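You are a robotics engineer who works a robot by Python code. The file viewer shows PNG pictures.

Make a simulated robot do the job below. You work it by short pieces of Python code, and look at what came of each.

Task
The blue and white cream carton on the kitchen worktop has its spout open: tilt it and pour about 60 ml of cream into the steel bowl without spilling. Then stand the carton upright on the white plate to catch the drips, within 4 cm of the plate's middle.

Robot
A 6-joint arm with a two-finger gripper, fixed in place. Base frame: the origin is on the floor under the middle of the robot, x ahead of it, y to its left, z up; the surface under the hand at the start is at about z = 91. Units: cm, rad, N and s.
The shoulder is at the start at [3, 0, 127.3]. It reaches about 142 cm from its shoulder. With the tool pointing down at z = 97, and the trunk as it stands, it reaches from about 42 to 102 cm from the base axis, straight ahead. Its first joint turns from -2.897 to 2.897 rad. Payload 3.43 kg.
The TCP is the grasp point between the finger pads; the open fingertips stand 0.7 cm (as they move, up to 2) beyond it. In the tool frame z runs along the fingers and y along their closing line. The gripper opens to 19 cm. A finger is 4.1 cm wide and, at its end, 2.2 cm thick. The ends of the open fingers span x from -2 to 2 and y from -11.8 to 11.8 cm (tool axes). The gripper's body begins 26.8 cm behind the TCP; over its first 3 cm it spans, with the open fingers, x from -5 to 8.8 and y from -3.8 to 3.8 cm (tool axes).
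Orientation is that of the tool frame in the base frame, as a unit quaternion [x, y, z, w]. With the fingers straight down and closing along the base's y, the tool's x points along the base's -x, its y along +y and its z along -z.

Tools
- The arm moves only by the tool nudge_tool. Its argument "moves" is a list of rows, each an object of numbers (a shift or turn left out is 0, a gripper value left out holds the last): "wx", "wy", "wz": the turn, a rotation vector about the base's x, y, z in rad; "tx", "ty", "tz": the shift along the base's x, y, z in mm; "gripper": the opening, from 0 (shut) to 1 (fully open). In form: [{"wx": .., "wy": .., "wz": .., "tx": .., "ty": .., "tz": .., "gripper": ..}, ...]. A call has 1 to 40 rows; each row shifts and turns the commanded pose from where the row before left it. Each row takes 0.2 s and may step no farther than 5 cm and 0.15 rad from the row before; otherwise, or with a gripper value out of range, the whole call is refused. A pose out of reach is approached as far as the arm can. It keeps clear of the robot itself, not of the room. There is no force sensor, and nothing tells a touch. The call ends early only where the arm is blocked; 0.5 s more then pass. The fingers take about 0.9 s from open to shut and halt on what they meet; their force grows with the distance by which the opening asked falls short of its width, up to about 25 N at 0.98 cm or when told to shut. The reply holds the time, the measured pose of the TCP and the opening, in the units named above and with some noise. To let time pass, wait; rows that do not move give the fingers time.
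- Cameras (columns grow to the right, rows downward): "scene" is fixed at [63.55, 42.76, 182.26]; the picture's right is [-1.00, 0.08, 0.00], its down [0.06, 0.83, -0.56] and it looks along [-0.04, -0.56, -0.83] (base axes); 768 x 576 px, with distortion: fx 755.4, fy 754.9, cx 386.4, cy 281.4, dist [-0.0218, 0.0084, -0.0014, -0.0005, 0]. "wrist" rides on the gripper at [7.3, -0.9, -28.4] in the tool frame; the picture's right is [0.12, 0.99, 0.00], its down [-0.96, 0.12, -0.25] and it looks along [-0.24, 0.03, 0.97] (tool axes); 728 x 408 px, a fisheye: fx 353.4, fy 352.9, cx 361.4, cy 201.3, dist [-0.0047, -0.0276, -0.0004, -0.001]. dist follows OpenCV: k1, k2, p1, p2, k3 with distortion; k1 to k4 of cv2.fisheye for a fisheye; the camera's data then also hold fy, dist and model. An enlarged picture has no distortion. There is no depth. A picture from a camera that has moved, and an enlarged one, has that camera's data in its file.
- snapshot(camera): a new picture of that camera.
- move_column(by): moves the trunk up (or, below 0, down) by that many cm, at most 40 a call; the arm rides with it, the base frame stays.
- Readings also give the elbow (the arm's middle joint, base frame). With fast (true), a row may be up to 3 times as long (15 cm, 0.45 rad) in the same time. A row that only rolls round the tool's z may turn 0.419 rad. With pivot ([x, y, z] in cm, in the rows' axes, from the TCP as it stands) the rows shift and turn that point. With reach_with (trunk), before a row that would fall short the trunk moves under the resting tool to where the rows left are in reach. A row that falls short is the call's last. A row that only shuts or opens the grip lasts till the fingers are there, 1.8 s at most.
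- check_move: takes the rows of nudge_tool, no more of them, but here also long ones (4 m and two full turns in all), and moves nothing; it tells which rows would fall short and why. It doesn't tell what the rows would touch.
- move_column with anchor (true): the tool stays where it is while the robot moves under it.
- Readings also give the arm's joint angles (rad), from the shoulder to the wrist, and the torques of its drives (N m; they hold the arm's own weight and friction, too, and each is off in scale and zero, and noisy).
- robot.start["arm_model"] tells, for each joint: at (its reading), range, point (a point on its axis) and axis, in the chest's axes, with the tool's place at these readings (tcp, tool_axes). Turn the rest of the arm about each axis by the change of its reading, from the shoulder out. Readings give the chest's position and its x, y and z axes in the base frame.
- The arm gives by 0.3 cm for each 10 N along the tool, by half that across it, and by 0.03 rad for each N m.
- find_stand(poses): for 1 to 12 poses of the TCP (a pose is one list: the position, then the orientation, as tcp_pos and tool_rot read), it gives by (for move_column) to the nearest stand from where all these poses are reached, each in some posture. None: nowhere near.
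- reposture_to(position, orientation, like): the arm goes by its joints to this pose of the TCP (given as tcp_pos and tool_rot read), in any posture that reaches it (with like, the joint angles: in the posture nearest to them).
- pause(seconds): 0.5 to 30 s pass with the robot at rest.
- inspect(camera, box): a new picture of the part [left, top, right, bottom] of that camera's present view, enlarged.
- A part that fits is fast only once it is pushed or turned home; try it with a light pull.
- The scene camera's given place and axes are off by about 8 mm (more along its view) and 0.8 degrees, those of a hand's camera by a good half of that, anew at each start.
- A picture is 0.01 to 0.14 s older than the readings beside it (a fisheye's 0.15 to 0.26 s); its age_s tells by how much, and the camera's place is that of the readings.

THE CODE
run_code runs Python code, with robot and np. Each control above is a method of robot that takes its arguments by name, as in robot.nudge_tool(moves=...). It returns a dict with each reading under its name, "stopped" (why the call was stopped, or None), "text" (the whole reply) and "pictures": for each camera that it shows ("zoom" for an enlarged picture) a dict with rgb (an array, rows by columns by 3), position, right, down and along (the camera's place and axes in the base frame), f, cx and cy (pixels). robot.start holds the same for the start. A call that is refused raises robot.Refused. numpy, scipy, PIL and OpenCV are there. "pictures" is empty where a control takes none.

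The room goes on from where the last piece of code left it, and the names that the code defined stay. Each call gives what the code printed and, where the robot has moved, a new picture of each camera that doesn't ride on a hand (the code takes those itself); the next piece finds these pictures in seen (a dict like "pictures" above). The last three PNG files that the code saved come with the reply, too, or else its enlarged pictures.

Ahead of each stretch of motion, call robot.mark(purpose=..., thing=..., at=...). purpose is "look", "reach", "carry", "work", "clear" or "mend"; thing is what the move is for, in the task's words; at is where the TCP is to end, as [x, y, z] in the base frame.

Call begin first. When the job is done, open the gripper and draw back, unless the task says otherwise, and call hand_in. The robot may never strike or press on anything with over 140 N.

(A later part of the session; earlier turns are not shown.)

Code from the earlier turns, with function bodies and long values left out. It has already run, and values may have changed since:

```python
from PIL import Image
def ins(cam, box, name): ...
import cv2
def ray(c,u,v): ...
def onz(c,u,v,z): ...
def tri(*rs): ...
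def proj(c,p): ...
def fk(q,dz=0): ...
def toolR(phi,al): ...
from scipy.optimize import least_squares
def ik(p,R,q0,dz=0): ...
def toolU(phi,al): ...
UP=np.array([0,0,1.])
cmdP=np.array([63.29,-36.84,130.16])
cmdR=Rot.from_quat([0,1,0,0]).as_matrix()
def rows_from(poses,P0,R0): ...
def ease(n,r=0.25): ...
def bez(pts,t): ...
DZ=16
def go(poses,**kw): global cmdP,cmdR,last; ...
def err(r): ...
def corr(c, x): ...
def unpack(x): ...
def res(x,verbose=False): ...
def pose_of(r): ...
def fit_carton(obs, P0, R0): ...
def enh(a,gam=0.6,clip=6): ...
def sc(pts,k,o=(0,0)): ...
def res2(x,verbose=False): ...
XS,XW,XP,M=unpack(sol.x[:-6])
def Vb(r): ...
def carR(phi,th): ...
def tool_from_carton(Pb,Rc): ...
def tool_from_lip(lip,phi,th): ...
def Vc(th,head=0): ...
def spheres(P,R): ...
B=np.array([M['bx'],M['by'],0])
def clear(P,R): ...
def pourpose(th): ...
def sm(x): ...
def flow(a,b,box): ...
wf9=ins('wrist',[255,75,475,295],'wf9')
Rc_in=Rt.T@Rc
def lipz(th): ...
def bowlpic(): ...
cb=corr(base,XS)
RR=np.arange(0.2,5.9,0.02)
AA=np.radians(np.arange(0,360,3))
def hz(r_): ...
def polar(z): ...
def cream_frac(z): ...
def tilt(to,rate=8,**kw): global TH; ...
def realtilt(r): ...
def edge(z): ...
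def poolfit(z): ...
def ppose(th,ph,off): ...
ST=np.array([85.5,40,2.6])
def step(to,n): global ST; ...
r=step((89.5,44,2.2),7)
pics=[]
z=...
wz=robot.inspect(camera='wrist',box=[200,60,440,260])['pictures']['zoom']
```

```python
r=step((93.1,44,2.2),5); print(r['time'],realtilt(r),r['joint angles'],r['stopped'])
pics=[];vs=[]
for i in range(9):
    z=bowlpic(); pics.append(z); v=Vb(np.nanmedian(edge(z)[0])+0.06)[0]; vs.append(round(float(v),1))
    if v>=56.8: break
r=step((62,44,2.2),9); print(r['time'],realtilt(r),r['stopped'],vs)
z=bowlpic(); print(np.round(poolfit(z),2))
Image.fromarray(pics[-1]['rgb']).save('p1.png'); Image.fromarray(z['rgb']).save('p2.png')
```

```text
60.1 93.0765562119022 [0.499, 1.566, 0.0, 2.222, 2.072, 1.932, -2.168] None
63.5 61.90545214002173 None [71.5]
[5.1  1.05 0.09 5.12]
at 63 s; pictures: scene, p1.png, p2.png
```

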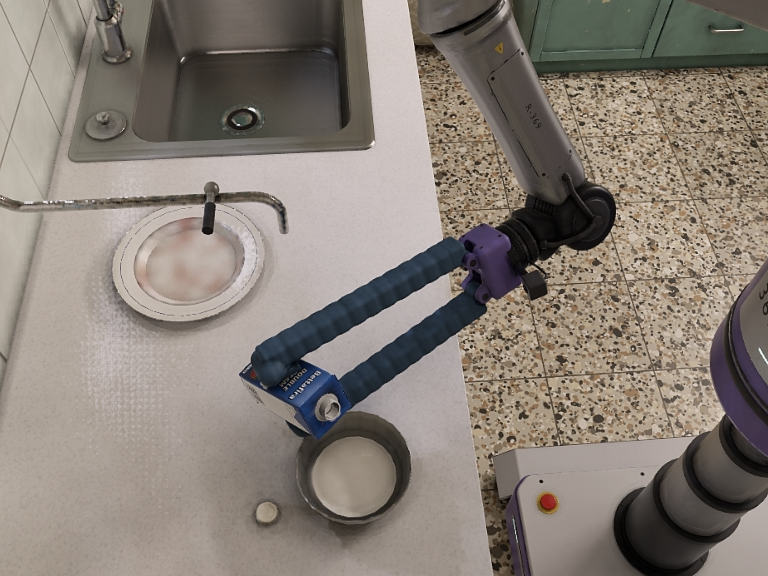

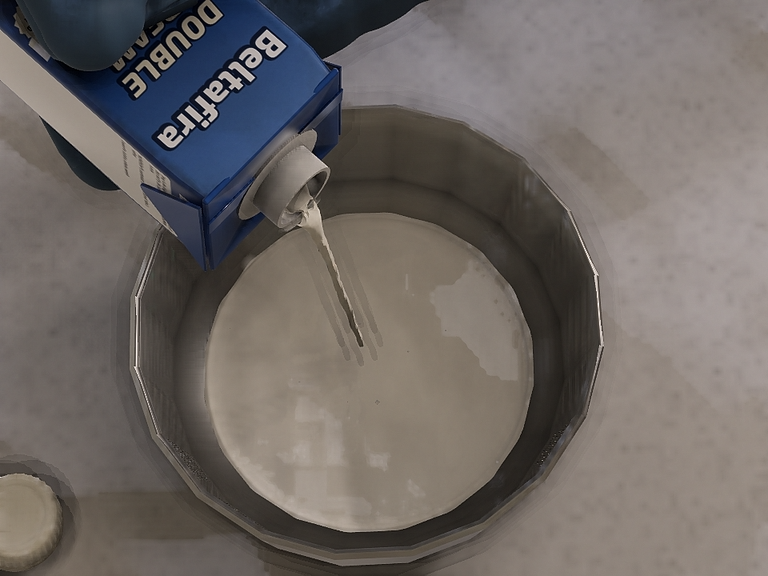

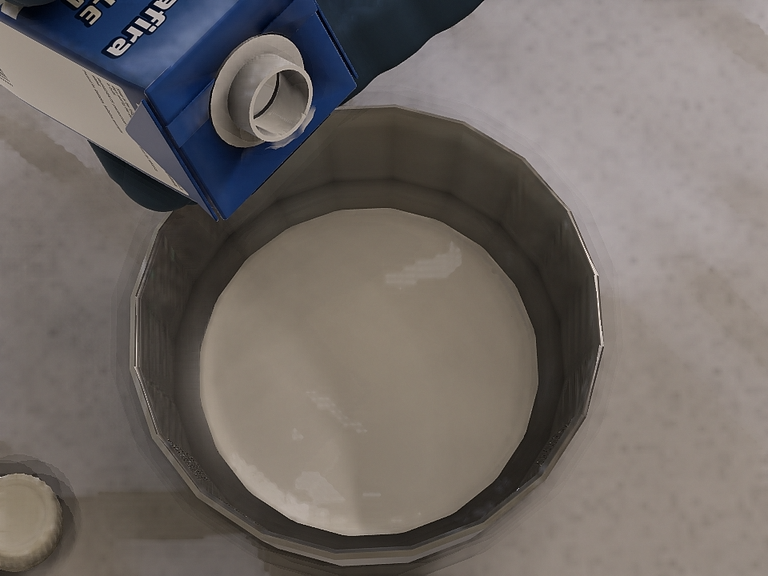

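```python
robot.pause(seconds=1.5)
za=robot.inspect(camera='scene',box=[273,407,433,527])['pictures']['zoom']
Image.fromarray(za['rgb']).resize((1536,1152),Image.BICUBIC).save('p1.png')
wz=robot.inspect(camera='wrist',box=[130,60,330,260])['pictures']['zoom']
Image.fromarray(wz['rgb']).save('p2.png')
z=bowlpic()
p=polar(z).mean(-1); g=-np.gradient(cv2.GaussianBlur(p,(5,1),1.0),axis=1)
m=(RR>4.5)&(RR<5.6); ed=RR[m][g[:,m].argmax(1)]
print(ed.round(2)); print(ed.mean())
A=np.c_[np.ones(len(AA)),np.cos(AA),np.sin(AA),np.cos(2*AA),np.sin(2*AA)]; print(np.linalg.lstsq(A,ed,rcond=None)[0])
```

```text
[5.1  5.08 5.08 5.08 5.1  5.08 5.1  5.08 5.1  5.08 5.1  5.08 5.1  5.1
 5.1  5.1  5.1  5.1  5.08 5.1  5.08 5.1  5.08 5.1  5.08 5.08 5.08 5.08
 5.08 5.08 5.08 5.06 5.08 5.06 5.08 5.06 5.06 5.06 5.06 5.06 5.06 5.06
 5.06 5.04 5.04 5.04 5.04 5.04 5.04 5.04 5.04 5.04 5.04 5.04 5.04 5.04
 5.04 5.02 5.04 5.04 5.04 5.02 5.04 5.04 5.04 5.02 5.04 5.02 5.04 5.02
 5.04 5.04 5.02 5.04 5.04 5.02 5.02 5.02 5.02 5.04 5.02 5.04 5.02 5.04
 5.02 5.02 5.02 5.02 5.04 5.04 5.04 5.04 5.04 5.04 5.04 5.04 5.04 5.04
 5.04 5.04 5.04 5.04 5.04 5.04 5.04 5.04 5.06 5.06 5.06 5.06 5.06 5.06
 5.06 5.08 5.08 5.1  5.08 5.08 5.08 5.1 ]
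5.056166666666665
[5.056 0.026 0.021 0.003 0.006]
at 65 s; pictures: scene, p1.png, p2.png
```

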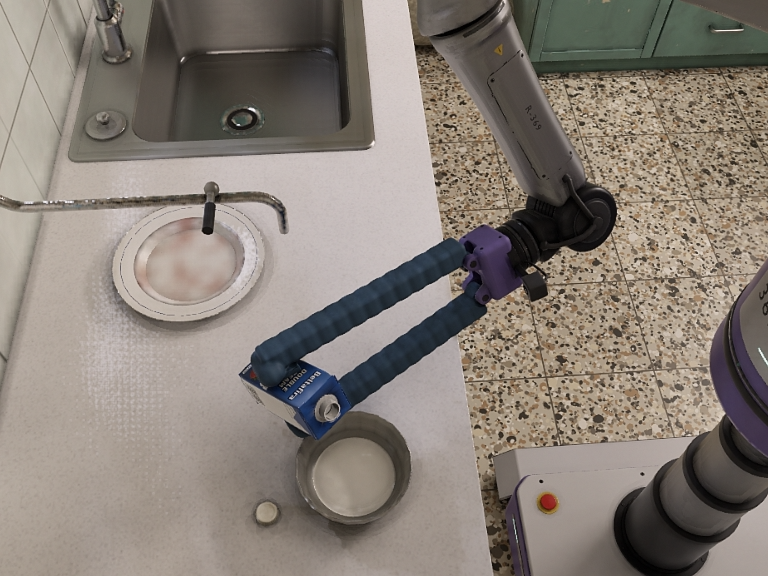

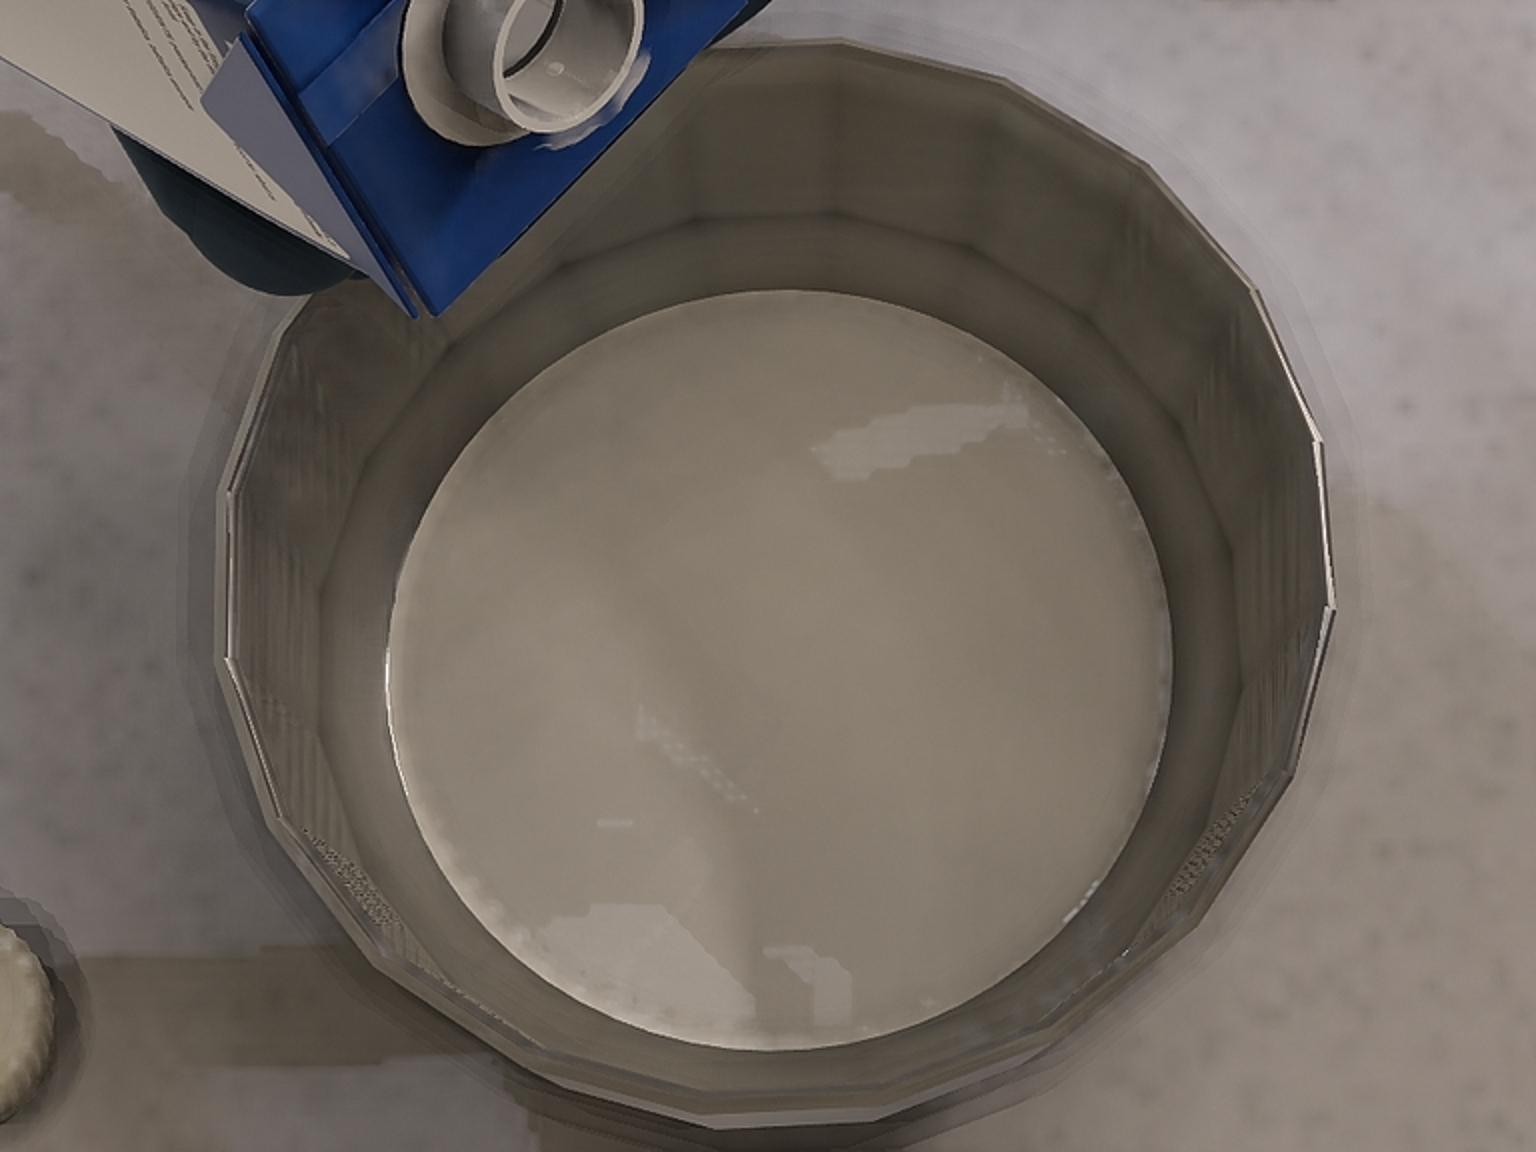

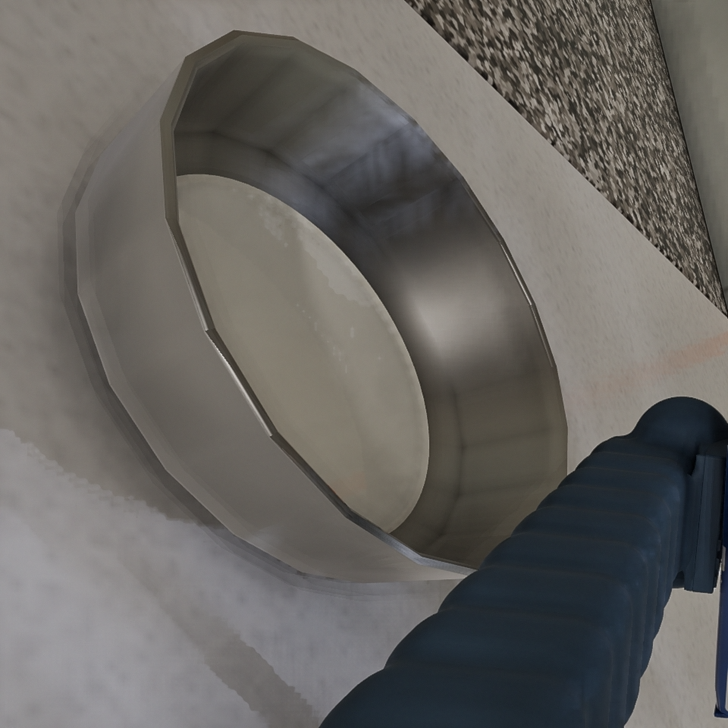

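```python
PL=np.array([M['px'],M['py'],M['pfl_z']]); PHE=35
Pp,Rp=tool_from_carton(PL,carR(PHE,0)); Pp[2]=96.52; print(Pp)
P0=cmdP.copy(); toplate=[]
from scipy.interpolate import CubicSpline
pts=np.array([P0,P0+[1.6,-2.0,0.0],[77,-9,102],[83,-19.5,101],Pp+[-0.35,0.9,3.3],Pp+[0,0,1.4],Pp])
d=np.r_[0,np.cumsum(np.linalg.norm(np.diff(pts,axis=0),axis=1))]; cs=CubicSpline(d,pts)
n=27; t=(np.arange(n)+0.5)/n; v=np.interp(t,[0,0.12,0.3,0.45,0.62,0.8,1],[0.1,0.3,0.8,1,1,0.45,0.06]); S=np.cumsum(v)/v.sum()
for i,s in enumerate(S):
    k=(i+1)/n
    Rc=carR(44+(PHE-44)*sm((k-0.2)/0.6),62*(1-sm(k/0.52)))
    toplate.append((cs(s*d[-1]),Rc@Rc_in.T,0.0))
def plateclear(P,R):
    S_=spheres(P,R); rr=np.linalg.norm(S_[:,:2]-PL[:2],axis=1)
    hz_=np.interp(rr,[0,6.6,8.05,11,11.6],[91.57,91.57,92.67,93.2,91.23]); return round(float((S_[:,2]-S_[:,3]-hz_).min()),1)
q=np.array(r['joint angles'])
for (p,R,_),row in zip(toplate,rows_from(toplate,cmdP,cmdR)):
    q,e=ik(p,R,q,DZ); o=fk(q,DZ)[2]
    print(p.round(1),[float(x) for x in clear(p,R)],plateclear(p,R),round(np.linalg.norm([row['wx'],row['wy'],row['wz']]),3),o[5].round(0),o[3].round(0))
print(robot.check_move(moves=rows_from(toplate,cmdP,cmdR))['text'])
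```

```text
[ 86.203 -25.417  96.52 ]
[ 70.7   2.  103.5] [1.8, 9.7, 6.2] 6.2 0.016 [ 35. -18. 110.] [ 53. -28. 148.]
[ 70.9   1.7 103.6] [2.0, 9.2, 6.2] 6.2 0.044 [ 35. -18. 110.] [ 53. -28. 148.]
[ 71.3   1.3 103.6] [2.2, 8.5, 6.3] 6.3 0.067 [ 36. -19. 111.] [ 52. -28. 150.]
[ 71.7   0.7 103.6] [2.5, 7.7, 6.4] 6.4 0.086 [ 37. -20. 112.] [ 52. -29. 151.]
[ 72.2   0.  103.5] [3.0, 6.8, 6.6] 6.6 0.101 [ 38. -21. 113.] [ 51. -29. 153.]
[ 72.8  -0.9 103.4] [3.6, 5.6, 6.5] 6.5 0.11 [ 39. -23. 113.] [ 50. -30. 154.]
[ 73.5  -2.1 103.3] [4.4, 4.6, 6.2] 6.2 0.115 [ 41. -25. 114.] [ 50. -31. 156.]
[ 74.3  -3.4 103.1] [5.4, 4.0, 6.0] 6.0 0.115 [ 42. -27. 114.] [ 49. -32. 157.]
[ 75.   -5.  102.8] [6.6, 4.2, 5.8] 5.8 0.111 [ 43. -29. 115.] [ 48. -32. 158.]
[ 75.8  -6.6 102.5] [8.0, 5.2, 5.6] 5.6 0.102 [ 45. -31. 115.] [ 47. -33. 158.]
[ 76.7  -8.3 102.1] [9.6, 6.2, 5.4] 5.4 0.088 [ 46. -33. 115.] [ 47. -34. 158.]
[ 77.5 -10.1 101.8] [11.3, 6.3, 5.2] 5.2 0.07 [ 47. -35. 114.] [ 46. -35. 157.]
[ 78.5 -11.9 101.5] [13.1, 6.5, 5.0] 5.0 0.047 [ 48. -37. 114.] [ 46. -35. 157.]
[ 79.5 -13.6 101.3] [15.0, 7.3, 4.8] 2.9 0.022 [ 49. -39. 114.] [ 46. -36. 157.]
[ 80.5 -15.4 101.1] [17.0, 8.4, 4.7] 2.7 0.014 [ 50. -40. 114.] [ 45. -36. 156.]
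[ 81.6 -17.3 101. ] [19.1, 9.7, 4.6] 2.6 0.014 [ 50. -41. 113.] [ 45. -37. 156.]
[ 82.8 -19.2 101. ] [21.3, 11.1, 4.5] 2.7 0.013 [ 51. -43. 113.] [ 45. -37. 156.]
[ 83.9 -21.  101. ] [23.4, 12.1, 4.6] 3.1 0.011 [ 52. -44. 113.] [ 44. -38. 155.]
[ 84.8 -22.5 100.9] [25.2, 12.9, 4.4] 4.1 0.009 [ 53. -46. 113.] [ 44. -38. 155.]
[ 85.5 -23.7 100.5] [26.5, 13.8, 4.0] 3.7 0.007 [ 53. -47. 113.] [ 44. -38. 154.]
[ 85.9 -24.5  99.8] [27.3, 14.8, 3.4] 3.0 0.004 [ 54. -47. 112.] [ 44. -39. 154.]
[ 86.1 -25.   99. ] [27.8, 15.8, 2.6] 2.2 0.001 [ 54. -48. 111.] [ 44. -39. 153.]
[ 86.2 -25.3  98.2] [28.1, 16.6, 1.8] 1.5 0.0 [ 54. -48. 111.] [ 44. -39. 152.]
[ 86.2 -25.5  97.6] [28.2, 17.2, 1.1] 0.8 0.0 [ 54. -48. 110.] [ 44. -39. 151.]
[ 86.2 -25.5  97.1] [28.3, 17.7, 0.6] 0.3 0.0 [ 54. -48. 110.] [ 44. -39. 151.]
[ 86.2 -25.5  96.7] [28.2, 17.9, 0.3] -0.1 0.0 [ 54. -48. 109.] [ 44. -39. 150.]
[ 86.2 -25.4  96.5] [28.2, 18.1, 0.1] -0.3 0.0 [ 54. -48. 109.] [ 44. -39. 150.]
every row is in reach
at 65 s; pictures: scene
```

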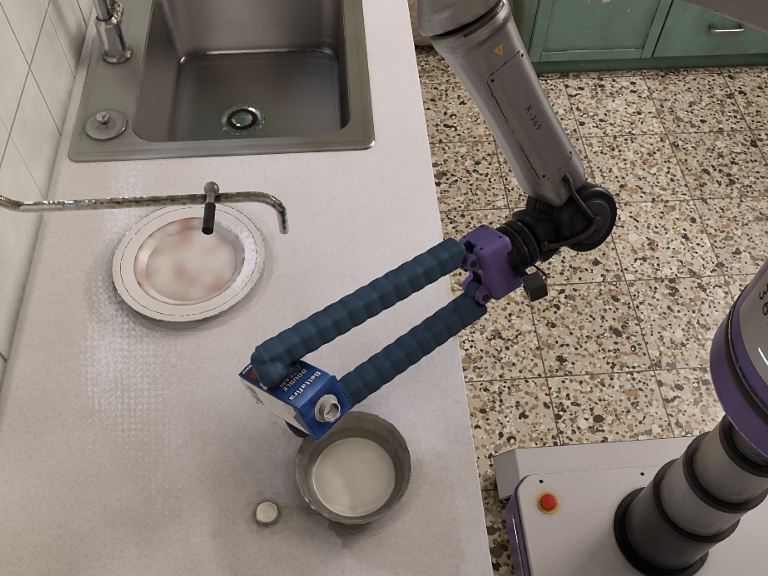

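```python
robot.mark(purpose='carry',thing='cream carton to the white plate',at=Pp.round(1).tolist())
r=go(toplate); print(r['text'],err(r))
wf11=ins('wrist',[255,75,475,295],'wf11')
print('label',flow(wf9['rgb'],wf11['rgb'],(270,280,460,640)))
f11=ins('scene',[80,160,310,332],'f11')
```

```text
time: 70.6
tcp_pos: [86.34, -25.55, 96.86]
tool_rot: [0.772, 0.238, 0.561, -0.179]
width: 5.53
joint angles: [0.757, 1.358, 0.0, 1.576, 1.705, 1.223, 0.225]
joint torques: [2.54, -49.36, 1.26, -7.12, 0.17, -1.23, 0.28]
elbow: [44.39, -38.96, 151.33]
joints allow a turn about the tool's z of: [2.793, -3.142]
trunk travel left (down, up): [-41.0, 3.0]
chest position: [0.11, -0.04, 143.17]
chest axes: [[1.0, 0.0, -0.0004], [0.0, 1.0, 0.0001], [0.0004, -0.0001, 1.0]] (array([ 0.137, -0.133,  0.34 ]), array([-0.006,  0.003, -0.004]))
wf11 {'position': array([ 65.4 , -38.91, 112.34]), 'right': array([ 0.596, -0.796,  0.104]), 'down': array([-0.376, -0.391, -0.84 ]), 'along': array([ 0.71 ,  0.461, -0.532]), 'f': 1077.0, 'cx': 351.1, 'cy': 421.6, 'age_s': 0.228} (728, 728, 3)
label [ 0.05 -0.9 ]
f11 {'position': array([ 63.55,  42.76, 182.26]), 'right': array([-0.997,  0.075,  0.   ]), 'down': array([ 0.062,  0.828, -0.558]), 'along': array([-0.042, -0.556, -0.83 ]), 'f': 2511.8, 'cx': 1021.9, 'cy': 405.4, 'age_s': 0.124} (576, 768, 3)
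at 71 s; pictures: scene, wf11.png, f11.png
```

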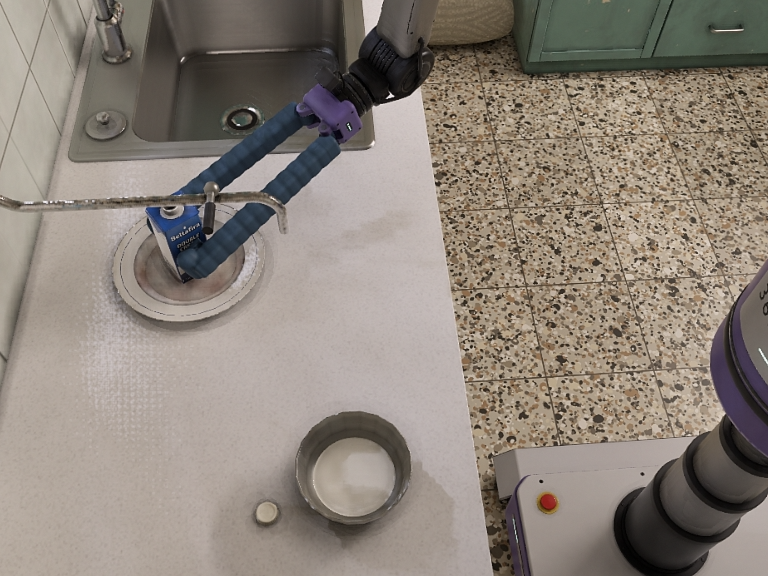

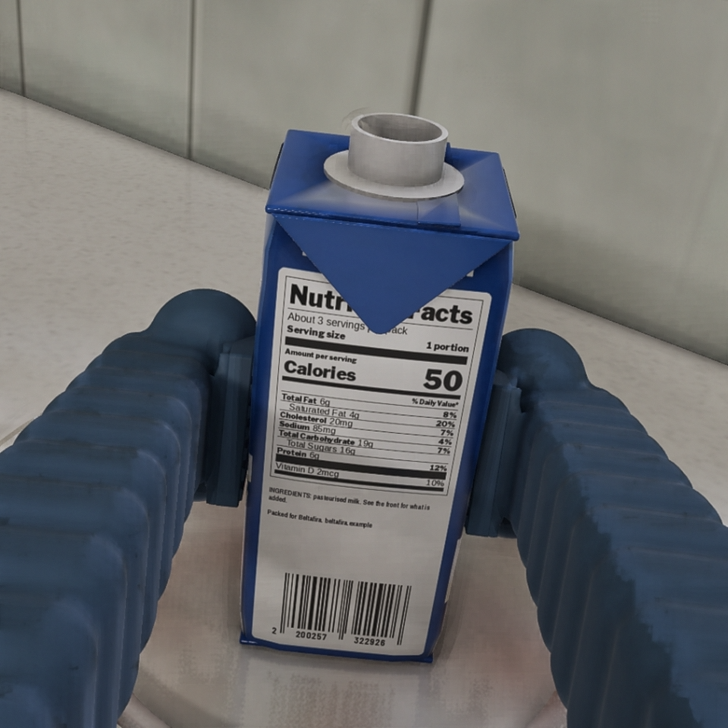

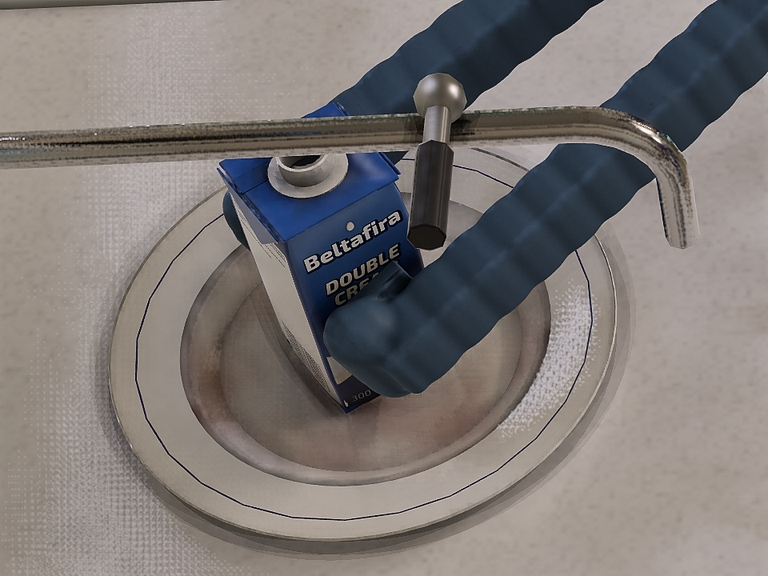

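```python
P0=cmdP+UP*0.3; e1=carR(PHE,0)[:,0]; Pend=P0-16*e1+UP*8
robot.mark(purpose='clear',thing='cream carton',at=Pend.round(1).tolist())
poses=[(P0,cmdR,6.5/19),(P0,cmdR,9/19),(P0,cmdR,9/19)]+[(bez([P0,P0-7*e1+UP*2.2,Pend],s),cmdR,(9+2*s)/19) for s in ease(10,0.35)]
print(min(clear(p,R)[1] for p,R,_ in poses), robot.check_move(moves=rows_from(poses,cmdP,cmdR))['text'])
r=go(poses); print(r['text'],err(r))
w12=robot.snapshot(camera='wrist')['pictures']['wrist']
wf12=ins('wrist',[250,90,480,320],'wf12')
f12=ins('scene',[80,160,310,332],'f12')
f13=ins('scene',[180,290,500,560],'f13')
```

```text
16.7 every row is in reach
time: 74.3
tcp_pos: [73.15, -34.58, 104.74]
tool_rot: [0.771, 0.239, 0.562, -0.183]
width: 10.96
joint angles: [0.99, 1.223, 0.0, 1.702, 1.471, 1.279, 0.239]
joint torques: [3.15, -52.03, 2.45, -7.76, 0.83, 1.47, 0.29]
elbow: [33.44, -46.04, 158.39]
joints allow a turn about the tool's z of: [2.793, -3.142]
trunk travel left (down, up): [-41.0, 3.0]
chest position: [0.12, -0.0, 143.16]
chest axes: [[1.0, 0.0, -0.0006], [0.0, 1.0, -0.0001], [0.0006, 0.0001, 1.0]] (array([ 0.054,  0.014, -0.08 ]), array([-0.   ,  0.002,  0.002]))
wf12 {'position': array([ 52.32, -48.23, 120.12]), 'right': array([ 0.6  , -0.794,  0.099]), 'down': array([-0.373, -0.386, -0.844]), 'along': array([ 0.708,  0.469, -0.528]), 'f': 1031.9, 'cx': 351.4, 'cy': 351.2, 'age_s': 0.229} (728, 728, 3)
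f12 {'position': array([ 63.55,  42.76, 182.26]), 'right': array([-0.997,  0.075,  0.   ]), 'down': array([ 0.062,  0.828, -0.558]), 'along': array([-0.042, -0.556, -0.83 ]), 'f': 2511.8, 'cx': 1021.9, 'cy': 405.4, 'age_s': 0.092} (576, 768, 3)
f13 {'position': array([ 63.55,  42.76, 182.26]), 'right': array([-0.997,  0.075,  0.   ]), 'down': array([ 0.062,  0.828, -0.558]), 'along': array([-0.042, -0.556, -0.83 ]), 'f': 1600.7, 'cx': 482.7, 'cy': -18.3, 'age_s': 0.092} (576, 768, 3)
at 74 s; pictures: scene, wf12.png, f12.png, f13.png
```

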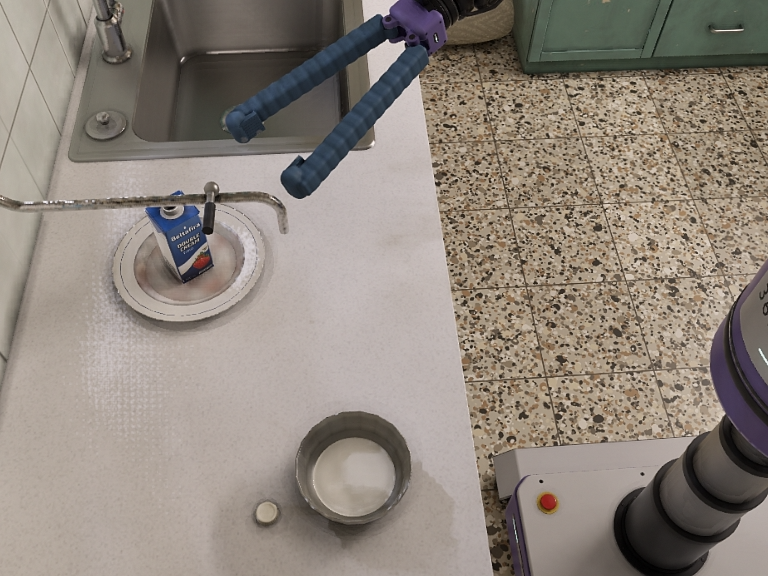

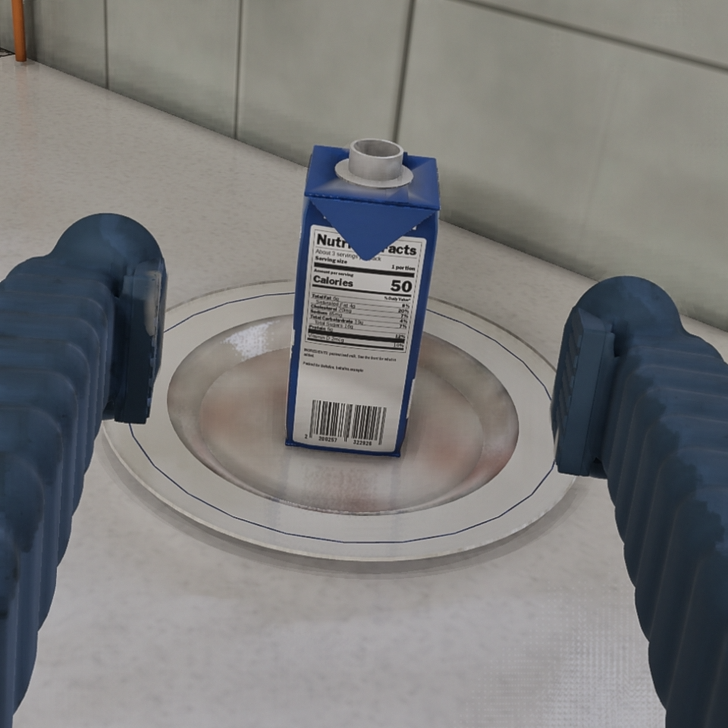

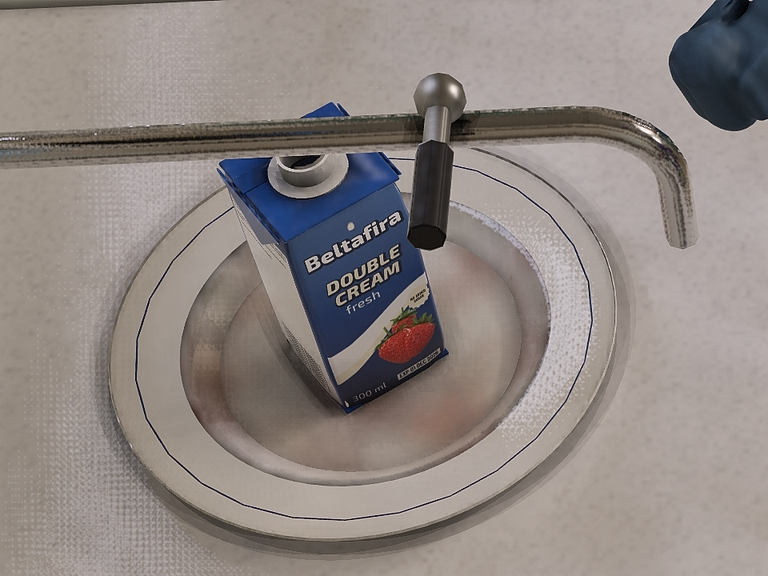

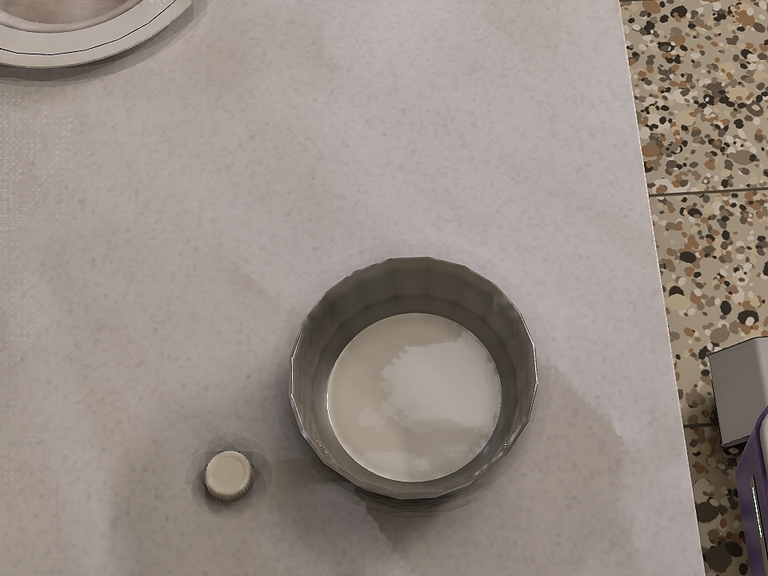

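```python
c=corr(f12,XS); a=onz(c,347,413,91.65); b=onz(c,449,353,91.65)
u=(a-b)/np.linalg.norm(a-b); ctr=(a+b)/2-2.61*np.cross(UP,u); print(ctr,np.linalg.norm(ctr[:2]-PL[:2]))
z=bowlpic(); p=polar(z).mean(-1); g=-np.gradient(cv2.GaussianBlur(p,(5,1),1.0),axis=1)
m=(RR>4.5)&(RR<5.6); e_=np.median(RR[m][g[:,m].argmax(1)]); print(e_,Vb(e_))
```

```text
[ 85.639 -26.014  91.65 ] 0.1981036279475208
5.039999999999997 (np.float64(69.19454565396745), np.float64(1.2550700101072951))
at 74 s; pictures: 117_zoom.png
```

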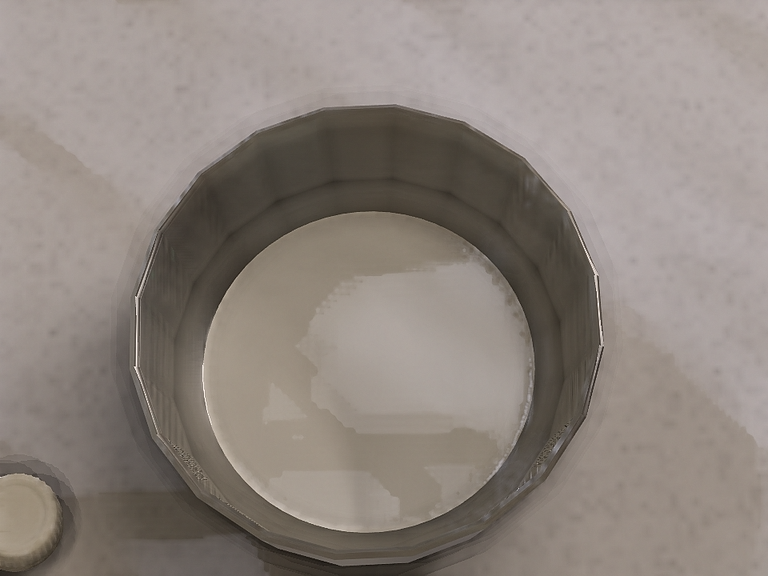

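Request:
hand_in()

```text
Handed in.
```

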